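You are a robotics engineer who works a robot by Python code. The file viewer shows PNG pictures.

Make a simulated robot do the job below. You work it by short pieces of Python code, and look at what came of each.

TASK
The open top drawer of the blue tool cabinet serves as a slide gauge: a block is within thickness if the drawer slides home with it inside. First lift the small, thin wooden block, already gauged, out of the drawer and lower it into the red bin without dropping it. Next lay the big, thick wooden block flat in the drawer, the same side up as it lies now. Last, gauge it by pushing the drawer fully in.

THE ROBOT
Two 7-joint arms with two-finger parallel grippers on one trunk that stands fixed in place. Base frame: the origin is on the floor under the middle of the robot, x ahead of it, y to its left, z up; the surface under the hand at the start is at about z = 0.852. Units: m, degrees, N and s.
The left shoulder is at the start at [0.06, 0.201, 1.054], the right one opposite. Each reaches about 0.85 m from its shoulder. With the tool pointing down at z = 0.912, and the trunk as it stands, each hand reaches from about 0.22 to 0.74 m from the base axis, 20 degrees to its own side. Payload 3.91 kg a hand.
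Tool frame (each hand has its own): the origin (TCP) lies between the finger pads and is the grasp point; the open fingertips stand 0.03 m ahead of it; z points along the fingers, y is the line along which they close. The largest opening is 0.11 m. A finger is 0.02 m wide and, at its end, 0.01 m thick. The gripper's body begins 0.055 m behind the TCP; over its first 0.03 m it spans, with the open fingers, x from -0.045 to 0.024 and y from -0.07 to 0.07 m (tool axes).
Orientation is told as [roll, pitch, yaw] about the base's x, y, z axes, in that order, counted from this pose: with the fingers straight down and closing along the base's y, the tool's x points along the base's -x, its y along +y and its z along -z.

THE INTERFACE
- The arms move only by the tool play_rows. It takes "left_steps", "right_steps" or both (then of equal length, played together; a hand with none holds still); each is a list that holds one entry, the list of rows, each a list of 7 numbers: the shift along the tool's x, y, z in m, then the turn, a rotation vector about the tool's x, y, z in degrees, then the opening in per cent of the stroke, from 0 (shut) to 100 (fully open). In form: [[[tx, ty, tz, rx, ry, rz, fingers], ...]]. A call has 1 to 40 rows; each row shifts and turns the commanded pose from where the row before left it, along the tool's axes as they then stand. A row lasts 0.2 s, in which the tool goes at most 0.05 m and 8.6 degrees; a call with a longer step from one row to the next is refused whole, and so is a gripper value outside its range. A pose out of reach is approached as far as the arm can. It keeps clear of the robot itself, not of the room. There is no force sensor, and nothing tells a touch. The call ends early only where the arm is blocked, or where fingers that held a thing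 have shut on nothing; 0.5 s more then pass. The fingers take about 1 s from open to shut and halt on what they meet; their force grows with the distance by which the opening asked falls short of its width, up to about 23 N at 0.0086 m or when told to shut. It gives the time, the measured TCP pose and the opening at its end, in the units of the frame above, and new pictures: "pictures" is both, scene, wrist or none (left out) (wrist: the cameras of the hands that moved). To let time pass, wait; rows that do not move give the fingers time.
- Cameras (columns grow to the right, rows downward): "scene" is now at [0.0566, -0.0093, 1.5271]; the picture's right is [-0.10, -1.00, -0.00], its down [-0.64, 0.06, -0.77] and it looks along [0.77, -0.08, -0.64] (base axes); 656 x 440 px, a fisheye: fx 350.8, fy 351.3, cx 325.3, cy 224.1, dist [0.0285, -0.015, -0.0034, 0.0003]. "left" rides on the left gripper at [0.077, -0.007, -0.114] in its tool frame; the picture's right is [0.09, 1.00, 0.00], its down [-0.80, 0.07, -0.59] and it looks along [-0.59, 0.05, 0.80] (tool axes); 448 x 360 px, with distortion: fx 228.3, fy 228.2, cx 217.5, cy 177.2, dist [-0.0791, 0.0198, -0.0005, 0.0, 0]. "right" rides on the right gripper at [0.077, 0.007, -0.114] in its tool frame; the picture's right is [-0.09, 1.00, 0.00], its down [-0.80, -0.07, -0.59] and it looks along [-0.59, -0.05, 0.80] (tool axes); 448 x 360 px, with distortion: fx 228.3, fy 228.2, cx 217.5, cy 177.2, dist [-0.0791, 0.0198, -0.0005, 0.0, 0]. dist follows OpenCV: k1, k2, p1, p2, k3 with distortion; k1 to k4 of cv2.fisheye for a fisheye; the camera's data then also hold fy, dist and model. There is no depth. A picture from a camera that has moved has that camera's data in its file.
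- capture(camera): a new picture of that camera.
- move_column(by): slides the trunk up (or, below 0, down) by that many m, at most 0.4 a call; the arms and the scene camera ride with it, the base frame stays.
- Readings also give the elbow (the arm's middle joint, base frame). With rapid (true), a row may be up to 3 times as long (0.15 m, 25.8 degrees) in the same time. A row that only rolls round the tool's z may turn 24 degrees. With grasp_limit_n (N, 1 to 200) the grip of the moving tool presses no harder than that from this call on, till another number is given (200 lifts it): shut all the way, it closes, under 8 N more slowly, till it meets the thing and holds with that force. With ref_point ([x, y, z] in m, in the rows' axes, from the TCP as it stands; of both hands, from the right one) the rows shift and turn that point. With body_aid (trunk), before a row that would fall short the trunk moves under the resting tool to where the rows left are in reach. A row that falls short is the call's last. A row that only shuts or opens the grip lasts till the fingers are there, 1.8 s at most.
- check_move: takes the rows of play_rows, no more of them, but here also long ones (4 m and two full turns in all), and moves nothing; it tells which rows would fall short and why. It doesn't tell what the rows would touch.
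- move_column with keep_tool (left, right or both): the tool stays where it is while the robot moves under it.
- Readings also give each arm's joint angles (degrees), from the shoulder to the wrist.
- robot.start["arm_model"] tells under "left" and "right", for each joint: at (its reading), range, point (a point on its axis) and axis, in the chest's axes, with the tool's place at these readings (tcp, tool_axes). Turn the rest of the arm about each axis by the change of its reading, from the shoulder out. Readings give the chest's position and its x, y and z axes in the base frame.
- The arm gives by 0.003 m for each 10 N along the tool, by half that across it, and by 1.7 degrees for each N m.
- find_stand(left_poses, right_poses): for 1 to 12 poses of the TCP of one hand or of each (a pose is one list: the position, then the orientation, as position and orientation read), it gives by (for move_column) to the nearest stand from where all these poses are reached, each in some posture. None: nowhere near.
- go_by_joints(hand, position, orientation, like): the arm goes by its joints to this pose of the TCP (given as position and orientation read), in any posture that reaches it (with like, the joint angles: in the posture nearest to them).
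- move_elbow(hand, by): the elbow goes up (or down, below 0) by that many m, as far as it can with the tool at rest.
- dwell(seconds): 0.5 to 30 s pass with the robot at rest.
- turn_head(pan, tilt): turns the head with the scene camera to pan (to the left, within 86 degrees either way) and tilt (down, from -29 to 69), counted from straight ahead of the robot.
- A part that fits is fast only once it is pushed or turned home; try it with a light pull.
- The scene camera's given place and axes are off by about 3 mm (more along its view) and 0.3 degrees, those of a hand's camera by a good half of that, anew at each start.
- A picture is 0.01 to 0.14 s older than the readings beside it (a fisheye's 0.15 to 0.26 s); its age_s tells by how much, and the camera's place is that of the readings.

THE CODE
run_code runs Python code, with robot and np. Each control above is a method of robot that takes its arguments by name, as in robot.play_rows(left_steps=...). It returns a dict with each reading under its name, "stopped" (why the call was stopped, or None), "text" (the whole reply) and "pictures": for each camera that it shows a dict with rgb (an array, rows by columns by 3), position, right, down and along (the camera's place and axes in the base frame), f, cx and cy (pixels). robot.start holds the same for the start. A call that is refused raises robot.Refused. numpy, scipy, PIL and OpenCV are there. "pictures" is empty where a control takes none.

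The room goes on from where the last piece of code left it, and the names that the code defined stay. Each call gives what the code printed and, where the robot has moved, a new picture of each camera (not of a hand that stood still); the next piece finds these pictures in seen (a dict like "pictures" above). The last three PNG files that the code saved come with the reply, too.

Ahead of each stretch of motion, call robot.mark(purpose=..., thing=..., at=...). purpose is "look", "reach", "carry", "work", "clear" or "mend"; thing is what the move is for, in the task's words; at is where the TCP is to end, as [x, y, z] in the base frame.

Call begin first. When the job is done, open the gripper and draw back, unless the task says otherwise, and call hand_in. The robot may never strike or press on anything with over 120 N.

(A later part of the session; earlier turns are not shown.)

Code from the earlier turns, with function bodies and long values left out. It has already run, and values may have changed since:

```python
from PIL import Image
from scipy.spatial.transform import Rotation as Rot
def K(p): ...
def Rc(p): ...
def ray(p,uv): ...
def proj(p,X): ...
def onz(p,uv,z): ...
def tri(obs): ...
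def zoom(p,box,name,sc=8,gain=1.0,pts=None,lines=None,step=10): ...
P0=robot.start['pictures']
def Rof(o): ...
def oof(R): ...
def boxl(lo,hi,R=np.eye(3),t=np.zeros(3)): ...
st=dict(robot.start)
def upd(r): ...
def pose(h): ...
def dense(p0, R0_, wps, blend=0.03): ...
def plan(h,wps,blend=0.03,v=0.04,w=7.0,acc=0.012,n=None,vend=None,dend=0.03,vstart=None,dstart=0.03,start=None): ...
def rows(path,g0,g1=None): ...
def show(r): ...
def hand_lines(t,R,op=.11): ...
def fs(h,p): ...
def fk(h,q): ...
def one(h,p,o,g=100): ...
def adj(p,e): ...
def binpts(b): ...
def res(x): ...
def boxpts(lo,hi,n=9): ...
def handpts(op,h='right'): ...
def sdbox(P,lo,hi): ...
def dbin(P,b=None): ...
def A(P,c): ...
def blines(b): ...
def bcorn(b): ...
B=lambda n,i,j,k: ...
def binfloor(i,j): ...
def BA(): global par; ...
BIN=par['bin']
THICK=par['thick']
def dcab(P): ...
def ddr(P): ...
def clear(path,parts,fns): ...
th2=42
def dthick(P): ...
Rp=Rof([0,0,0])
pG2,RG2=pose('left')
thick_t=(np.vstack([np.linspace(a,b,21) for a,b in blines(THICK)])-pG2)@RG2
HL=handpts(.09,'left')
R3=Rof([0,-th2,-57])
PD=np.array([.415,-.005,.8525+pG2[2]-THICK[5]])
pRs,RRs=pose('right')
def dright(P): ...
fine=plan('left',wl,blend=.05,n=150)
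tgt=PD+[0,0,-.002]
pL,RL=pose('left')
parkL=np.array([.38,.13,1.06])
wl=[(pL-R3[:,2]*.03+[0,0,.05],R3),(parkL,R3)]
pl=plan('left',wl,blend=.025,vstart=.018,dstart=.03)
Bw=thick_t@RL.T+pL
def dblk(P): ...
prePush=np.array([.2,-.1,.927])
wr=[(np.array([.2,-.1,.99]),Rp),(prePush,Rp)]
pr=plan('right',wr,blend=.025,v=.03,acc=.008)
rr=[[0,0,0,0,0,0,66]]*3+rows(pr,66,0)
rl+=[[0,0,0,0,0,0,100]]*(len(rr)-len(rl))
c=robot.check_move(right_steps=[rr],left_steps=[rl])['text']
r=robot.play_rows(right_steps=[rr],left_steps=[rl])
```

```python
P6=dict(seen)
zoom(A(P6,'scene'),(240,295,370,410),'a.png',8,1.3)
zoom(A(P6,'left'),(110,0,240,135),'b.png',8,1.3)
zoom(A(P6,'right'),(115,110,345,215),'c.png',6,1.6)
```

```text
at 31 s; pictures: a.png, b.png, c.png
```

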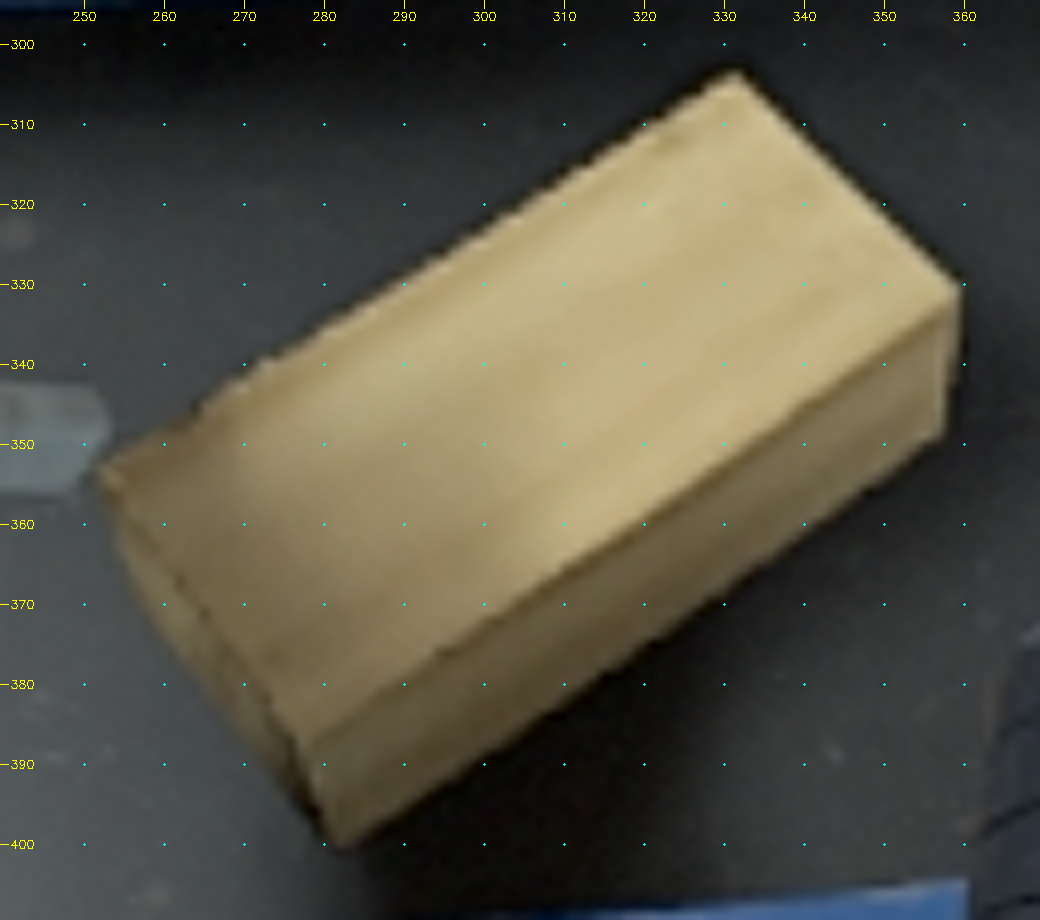

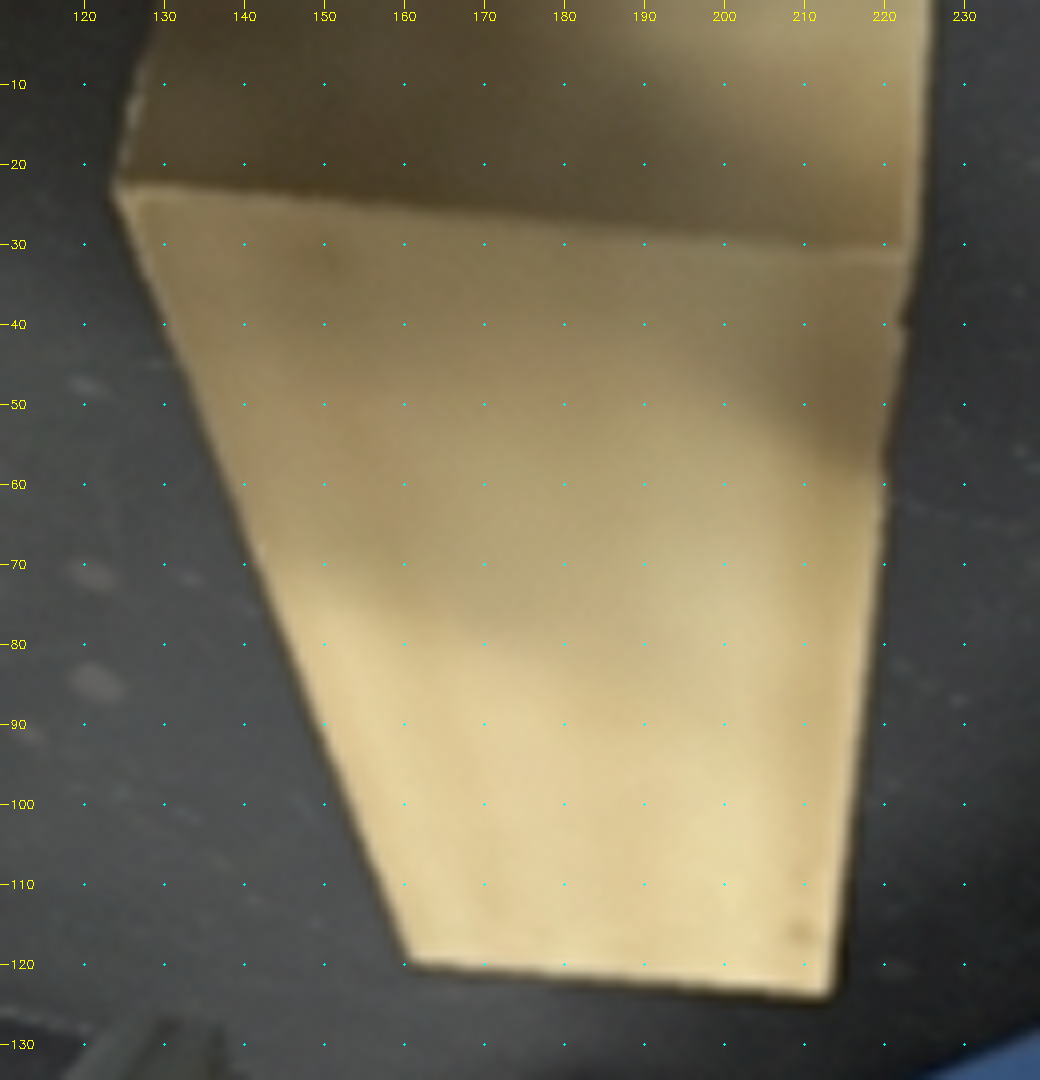

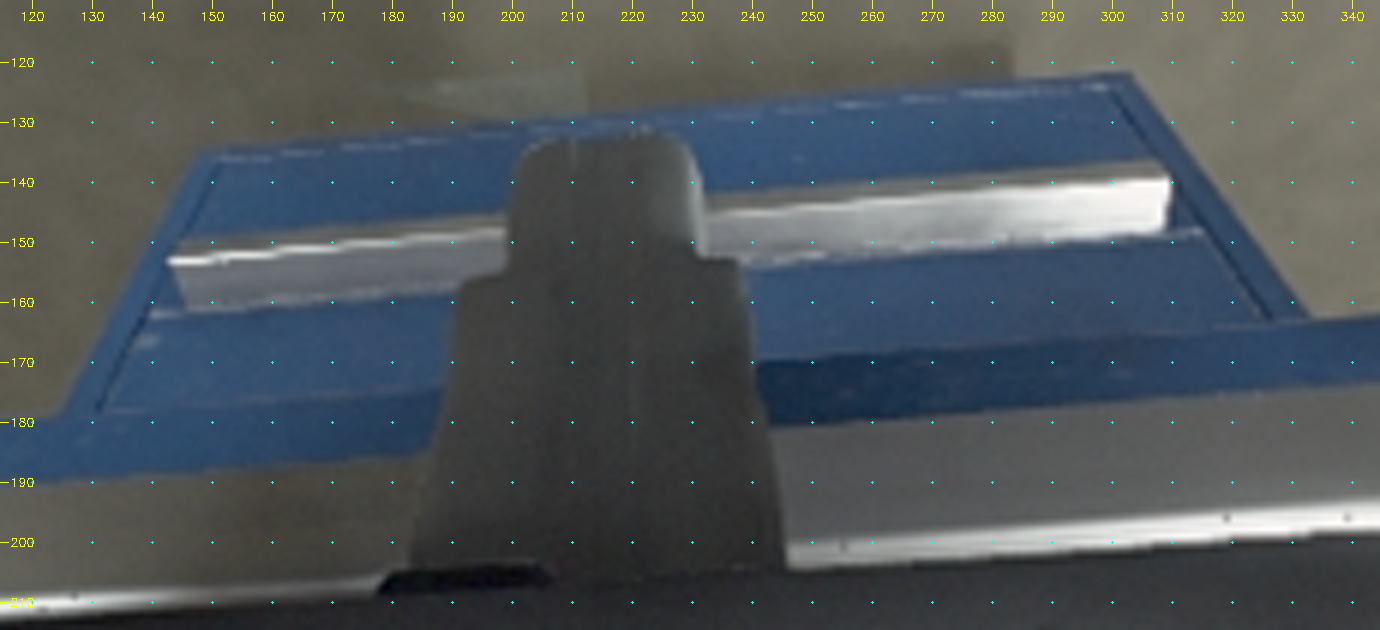

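```python
a,b=A(P6,'scene'),A(P6,'left')
T=[tri([(a,u),(b,v)]) for u,v in [((331.5,302.7),(213.7,124.3)),((360,330.5),(160.5,120.3)),((251.5,353.3),(224,31.5)),((277.3,387.7),(123.3,22.5))]]
for t in T: print(t)
assert max(t[0][2] for t in T)<.928
pr=plan('right',[(np.array([.474,-.1,.927]),Rp)],v=.02,acc=.004,vstart=.008,dstart=.025,vend=.008,dend=.01)
rr=rows(pr,0);c=robot.check_move(right_steps=[rr])['text'];print(c,len(rr));assert 'every row' in c
robot.mark(purpose='work',thing='top drawer',at=[.495,-.1,.927])
r=robot.play_rows(right_steps=[rr]);show(r)
r=robot.capture(camera='left');P7=dict(r['pictures']);zoom(P7['left'],(100,0,448,220),'a.png',4,1.5,step=20)
```

```text
(array([ 0.5114, -0.07  ,  0.9216]), [[-0.0, -0.1], [-0.1, -0.1]])
(array([ 0.4333, -0.1189,  0.9228]), [[0.0, 0.2], [0.2, 0.1]])
(array([0.4014, 0.0983, 0.9203]), [[-0.0, -0.3], [-0.4, -0.5]])
(array([0.3248, 0.0494, 0.9207]), [[0.0, -0.1], [-0.1, -0.1]])
every row is in reach 21
t: 35.2
left_position: [0.3816, 0.1297, 1.0601]
left_orientation: [-0.2, -42.2, -57.0]
left_grip_width: 0.1099
left_joint angles: [38.4, -2.8, 40.5, 126.2, 29.2, 36.6, -79.4]
left_elbow: [0.0438, 0.3068, 1.3747]
right_position: [0.4749, -0.0984, 0.9239]
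right_orientation: [-0.1, 0.4, 0.0]
right_grip_width: 0.0
right_joint angles: [-0.8, 41.7, 22.3, 96.2, -40.2, 59.0, 44.5]
right_elbow: [0.2857, -0.2867, 1.2909]
right joints allow a turn about the tool's z of: [200.0, -230.0]
trunk travel left (down, up): [-0.498, 0.092]
chest position: [0.0019, 0.0009, 1.0539]
chest axes: [[1.0, 0.0, -0.0013], [0.0, 1.0, -0.0003], [0.0013, 0.0003, 1.0]]
head pan, tilt: [-5.7, 39.6]
stopped None
at 35 s; pictures: scene, right, a.png
```

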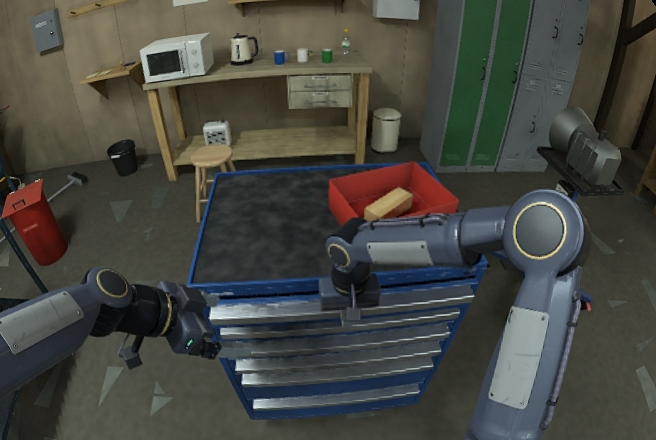

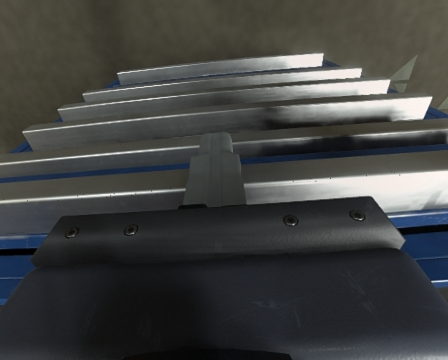

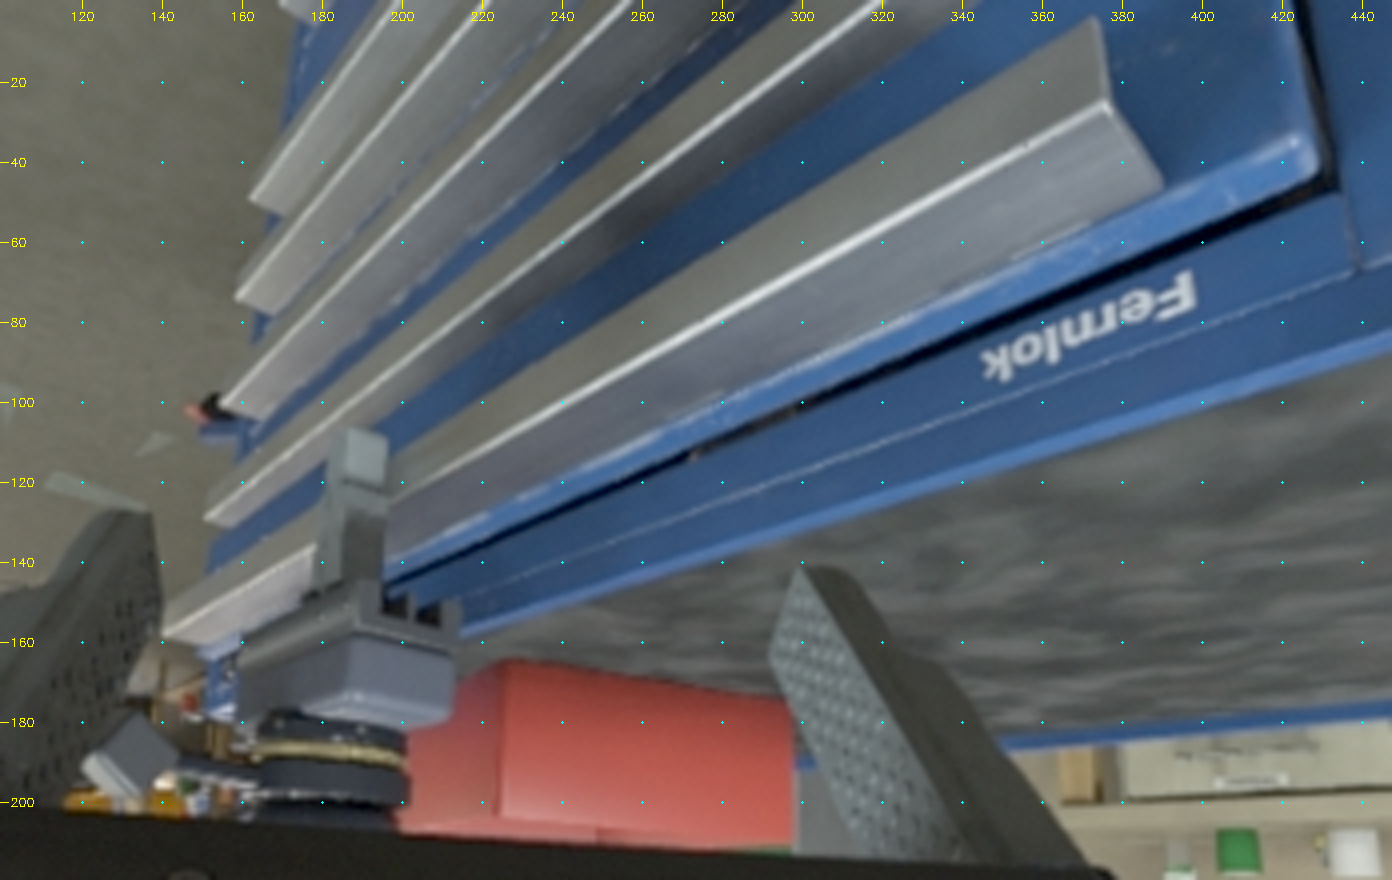

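```python
P7.update({k:v for k,v in seen.items() if k!='left'})
def ony(p,uv,y):
    o,d=ray(p,uv); return o+d*(y-o[1])/d[1]
b=A(P7,'left');c=A(P7,'right')
print([ony(b,uv,-.3975) for uv in [(139.8,158),(150.5,129),(154,100),(158,74),(161.7,49)]])
print('top handle',[onz(b,uv,.9202) for uv in [(376.5,25),(300,67),(220,113)]])
print('front outer',[onz(b,uv,.9228) for uv in [(423,34),(320,81.5),(220,129.5)]],'inner',[onz(b,uv,.9228) for uv in [(429.5,43.5)]])
print('lintel',[onz(b,uv,.9328) for uv in [(434,47.5),(340,87),(240,128.5)]])
print('right cam',[ony(c,uv,-.3975) for uv in [(22.5,131),(57.5,108),(82.5,93),(117,74)]],[ony(c,uv,.198) for uv in [(433,96.5),(391,80),(362,68.5),(324,53.5)]])
zoom(c,(0,30,448,280),'a.png',3,1.3,step=20)
```

```text
[array([ 0.4873, -0.3975,  0.9231]), array([ 0.5071, -0.3975,  0.8287]), array([ 0.5055, -0.3975,  0.733 ]), array([ 0.5064, -0.3975,  0.6402]), array([ 0.5063, -0.3975,  0.5445])]
top handle [array([0.4949, 0.1907, 0.9202]), array([0.4945, 0.1151, 0.9202]), array([ 0.4961, -0.0315,  0.9202])]
front outer [array([0.5308, 0.2146, 0.9228]), array([0.5302, 0.118 , 0.9228]), array([ 0.532 , -0.0784,  0.9228])] inner [array([0.5479, 0.2159, 0.9228])]
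lintel [array([0.5417, 0.2188, 0.9328]), array([0.542 , 0.1353, 0.9328]), array([ 0.54  , -0.0323,  0.9328])]
right cam [array([ 0.5083, -0.3975,  0.7318]), array([ 0.5069, -0.3975,  0.6359]), array([ 0.5075, -0.3975,  0.5398]), array([ 0.5115, -0.3975,  0.3342])] [array([0.5085, 0.198 , 0.7337]), array([0.5092, 0.198 , 0.6393]), array([0.5094, 0.198 , 0.5422]), array([0.5091, 0.198 , 0.3363])]
at 35 s; pictures: a.png
```

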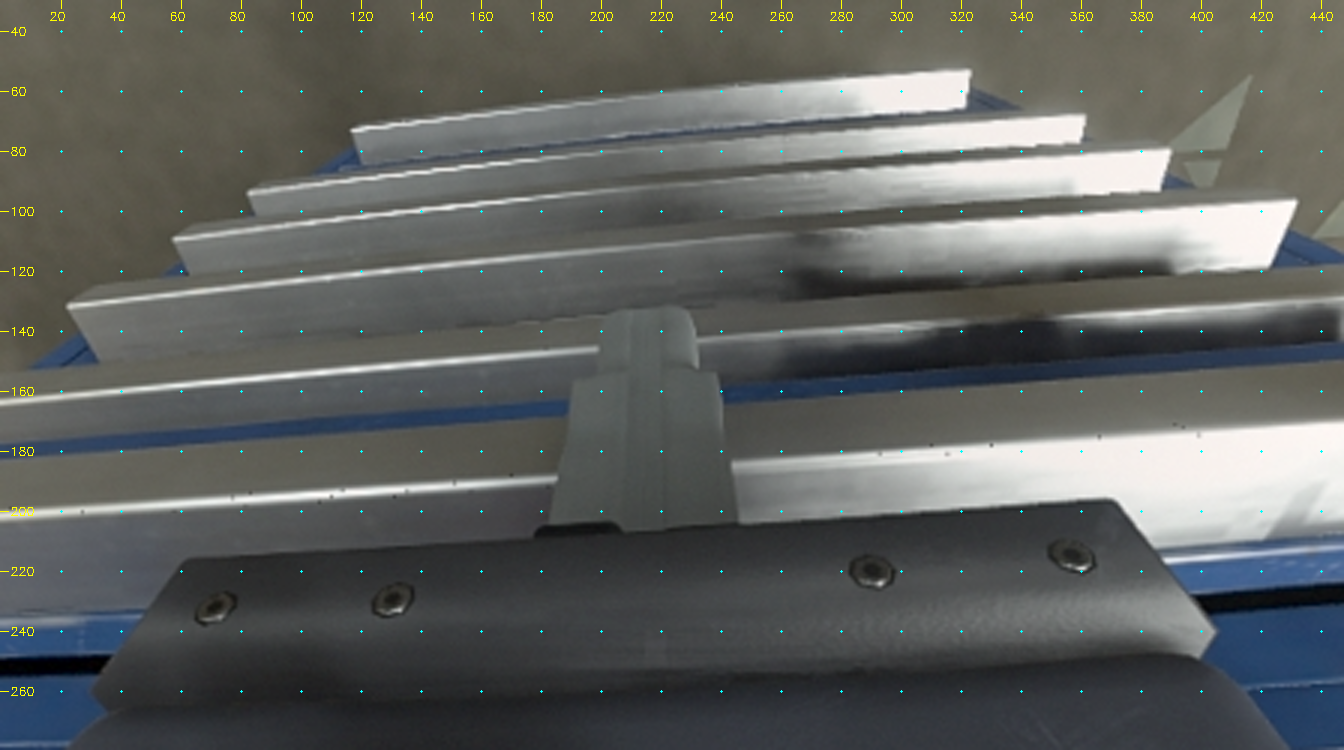

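```python
home=np.array([.497,-.099,.925])
pr=plan('right',[(home,Rp)],v=.006,acc=.004,vend=.003,dend=.005)
robot.mark(purpose='work',thing='top drawer',at=home.tolist())
r=robot.play_rows(right_steps=[rows(pr,0)]);show(r)
P8=dict(robot.capture(camera='left')['pictures']);zoom(P8['left'],(100,0,448,220),'a.png',4,1.5,step=20)
zoom(A(P8,'left'),(125,35,225,180),'b.png',8,1.5,lines=[(np.array([.5063,-.3975,.5]),np.array([.5063,-.3975,.96]))])
```

```text
t: 36.6
left_position: [0.3812, 0.1291, 1.0589]
left_orientation: [-0.2, -42.2, -57.0]
left_grip_width: 0.1099
left_joint angles: [38.5, -2.9, 40.4, 126.2, 29.3, 36.6, -79.5]
left_elbow: [0.0465, 0.3053, 1.3721]
right_position: [0.4942, -0.0981, 0.9251]
right_orientation: [0.3, 0.0, 0.3]
right_grip_width: 0.0
right_joint angles: [-0.6, 43.8, 22.1, 91.9, -40.0, 60.2, 42.2]
right_elbow: [0.2947, -0.2838, 1.2809]
right joints allow a turn about the tool's z of: [200.0, -230.0]
trunk travel left (down, up): [-0.498, 0.092]
chest position: [0.0015, 0.0007, 1.0539]
chest axes: [[1.0, -0.0002, -0.0009], [0.0002, 1.0, -0.0001], [0.0009, 0.0001, 1.0]]
head pan, tilt: [-5.7, 39.6]
stopped None
at 37 s; pictures: scene, right, a.png, b.png
```

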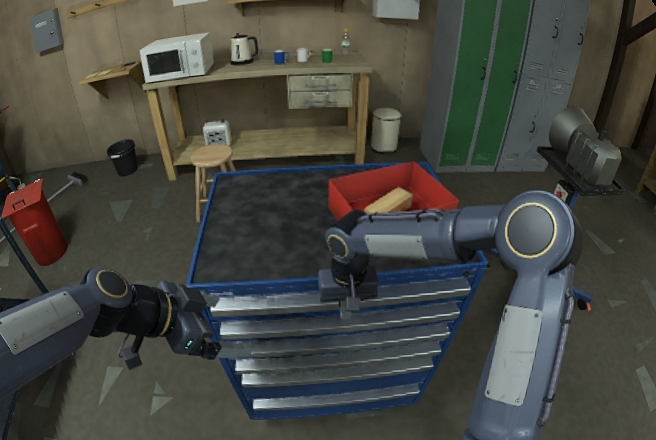

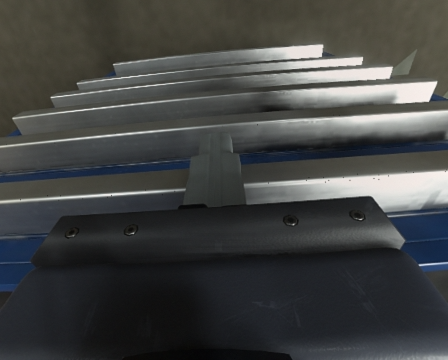

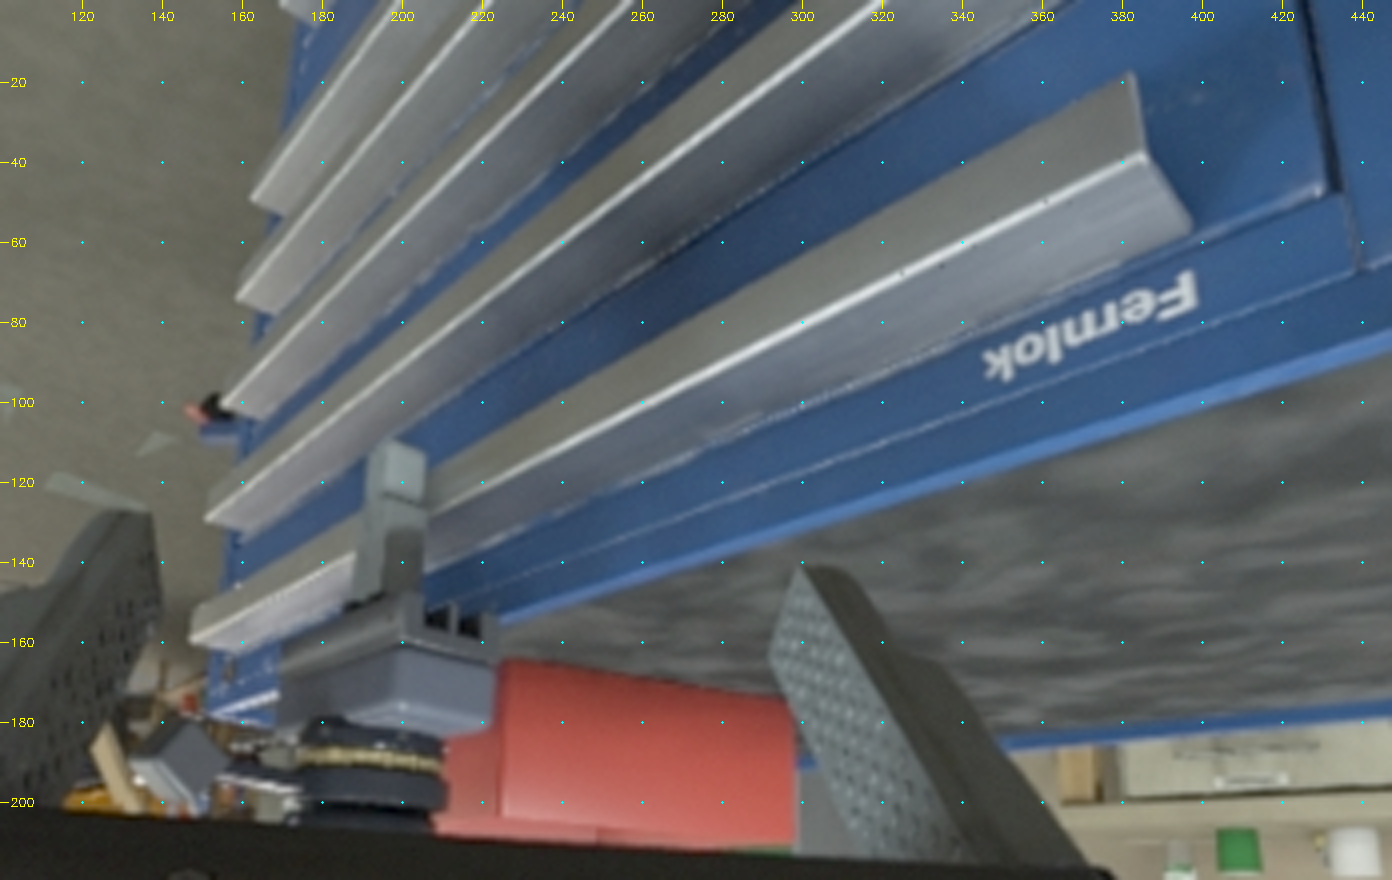

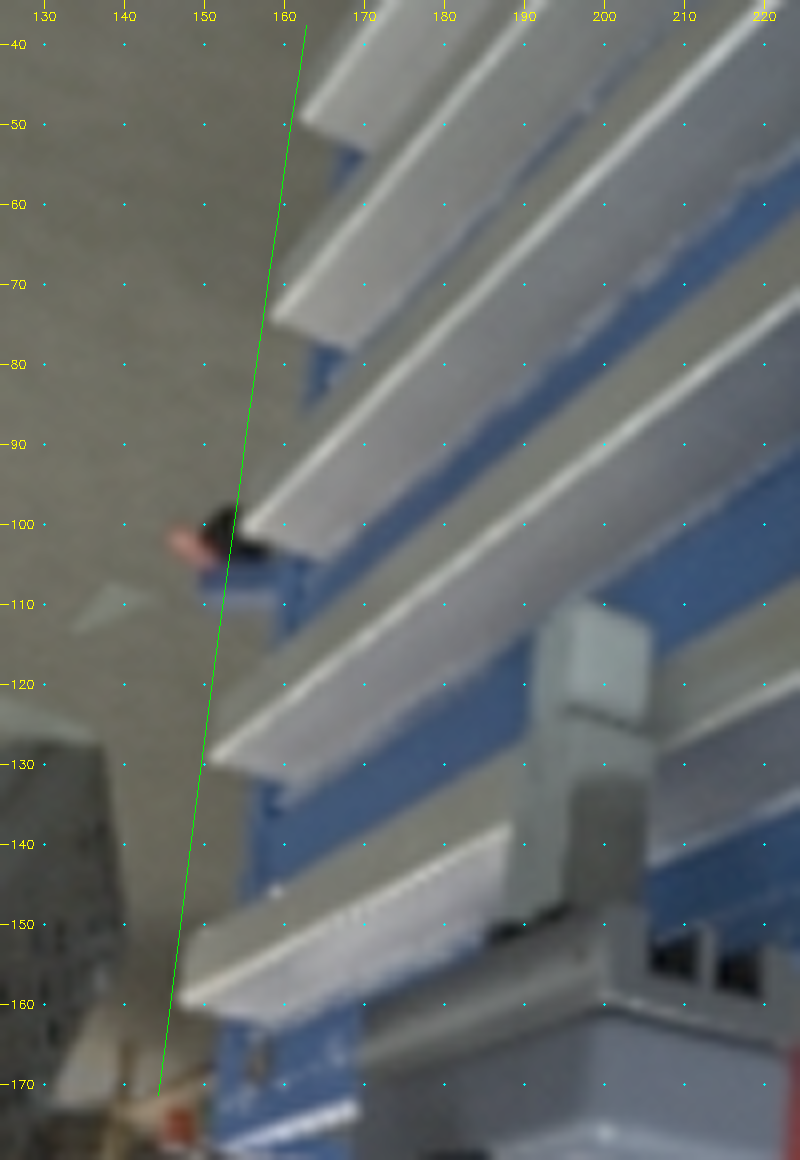

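```python
endR=np.array([.36,-.2,1.06])
pr=plan('right',[(np.array([.45,-.1,.935]),Rp),(endR,Rp)],blend=.03)
rr=rows(pr[:3],0)+rows(pr[2:],0,100)
robot.mark(purpose='clear',thing='top drawer',at=endR.tolist())
r=robot.play_rows(right_steps=[rr]);show(r)
P9=dict(robot.capture(camera='left')['pictures']);zoom(P9['left'],(100,0,448,220),'a.png',4,1.5,step=20)
P9.update(robot.capture(camera='scene')['pictures']);zoom(A(P9,'scene'),(300,145,500,300),'b.png',6,1.2,pts=bcorn(BIN),step=20)
```

```text
t: 38.9
left_position: [0.3819, 0.1283, 1.0586]
left_orientation: [-0.2, -42.1, -57.0]
left_grip_width: 0.1099
left_joint angles: [38.4, -2.8, 40.5, 126.1, 29.1, 36.6, -79.4]
left_elbow: [0.0455, 0.3103, 1.375]
right_position: [0.3632, -0.2001, 1.0597]
right_orientation: [0.1, 0.0, -0.2]
right_grip_width: 0.11
right_joint angles: [12.1, 6.1, 27.7, 110.9, -23.4, 70.9, 24.9]
right_elbow: [0.0956, -0.3227, 1.3682]
right joints allow a turn about the tool's z of: [150.0, -200.0]
trunk travel left (down, up): [-0.498, 0.092]
chest position: [0.0018, 0.0006, 1.0539]
chest axes: [[1.0, 0.0, -0.0011], [0.0, 1.0, 0.0], [0.0011, 0.0, 1.0]]
head pan, tilt: [-5.7, 39.6]
stopped None
at 39 s; pictures: scene, right, a.png, b.png
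```

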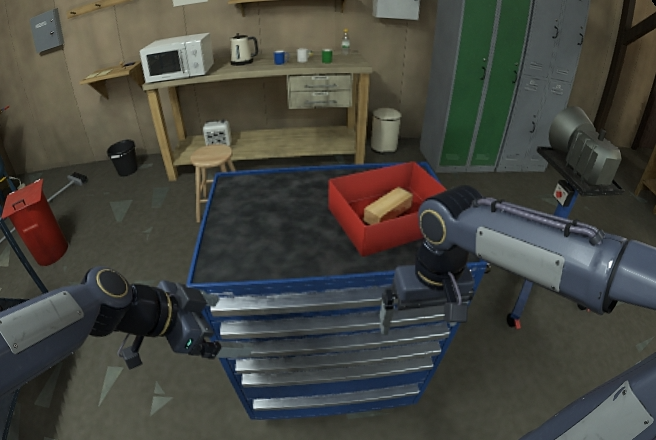

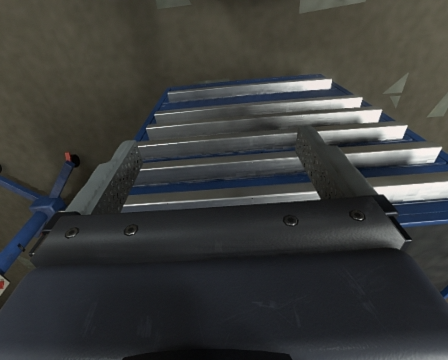

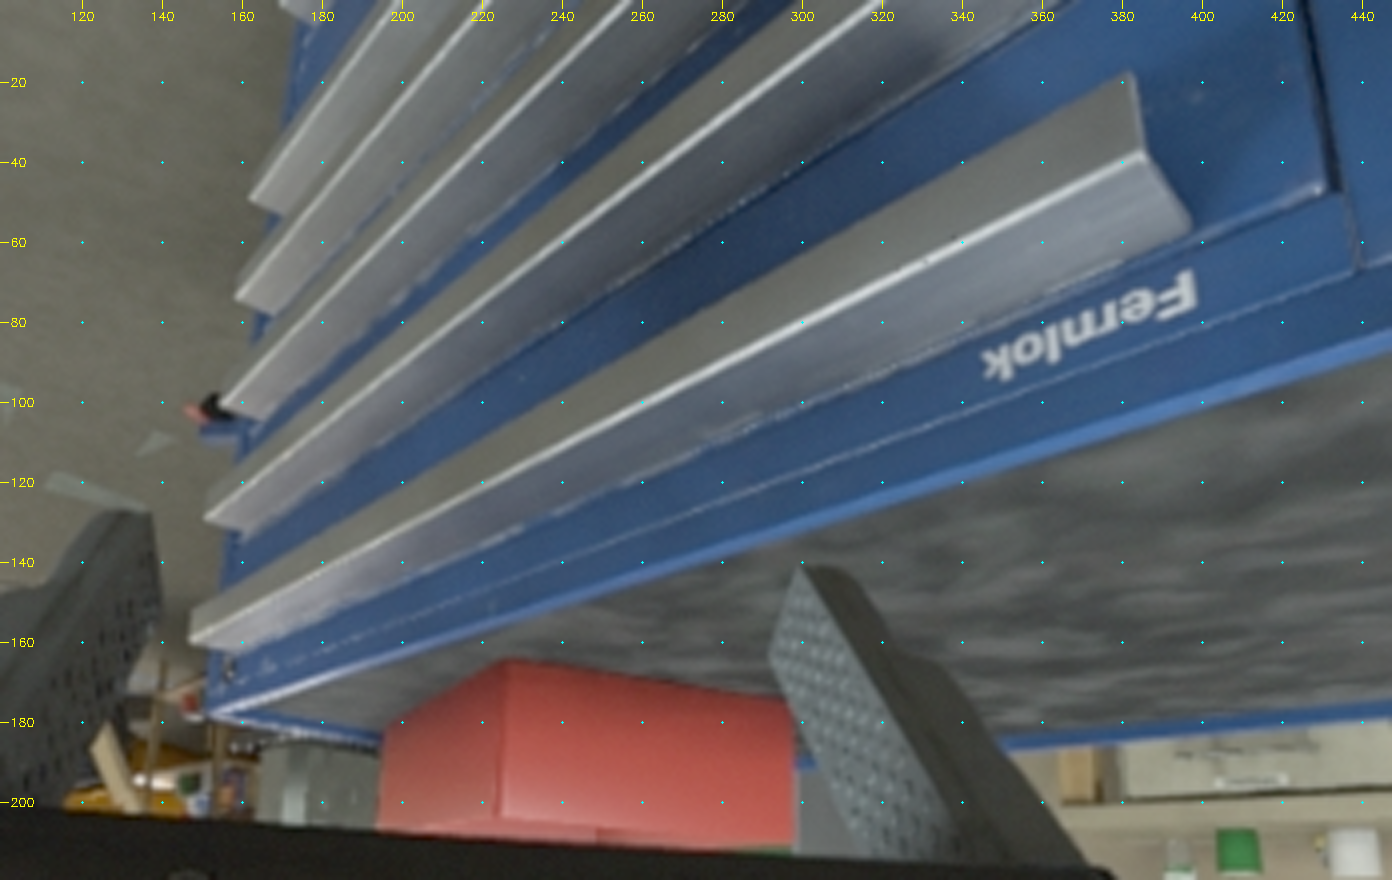

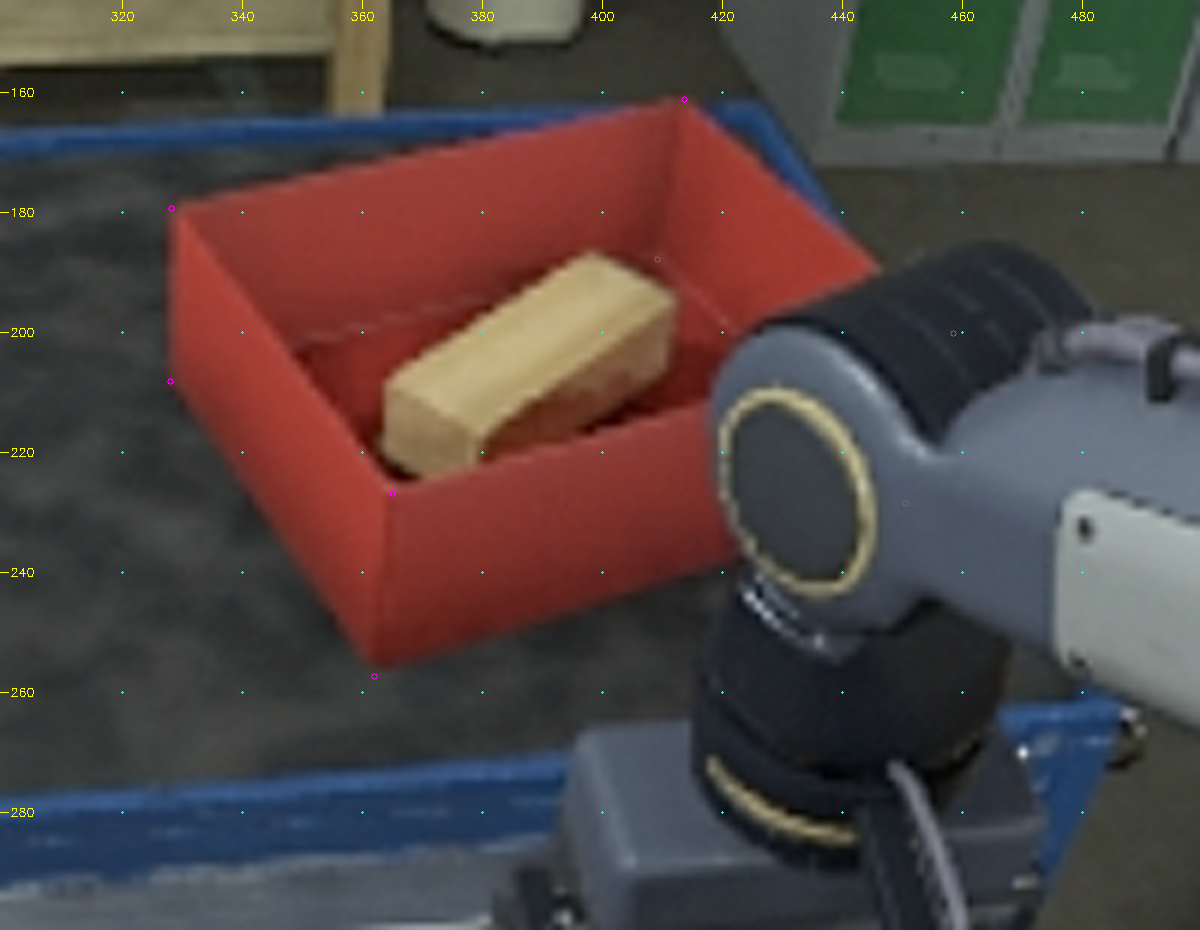

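Request:
hand_in()

```text
Handed in.
```

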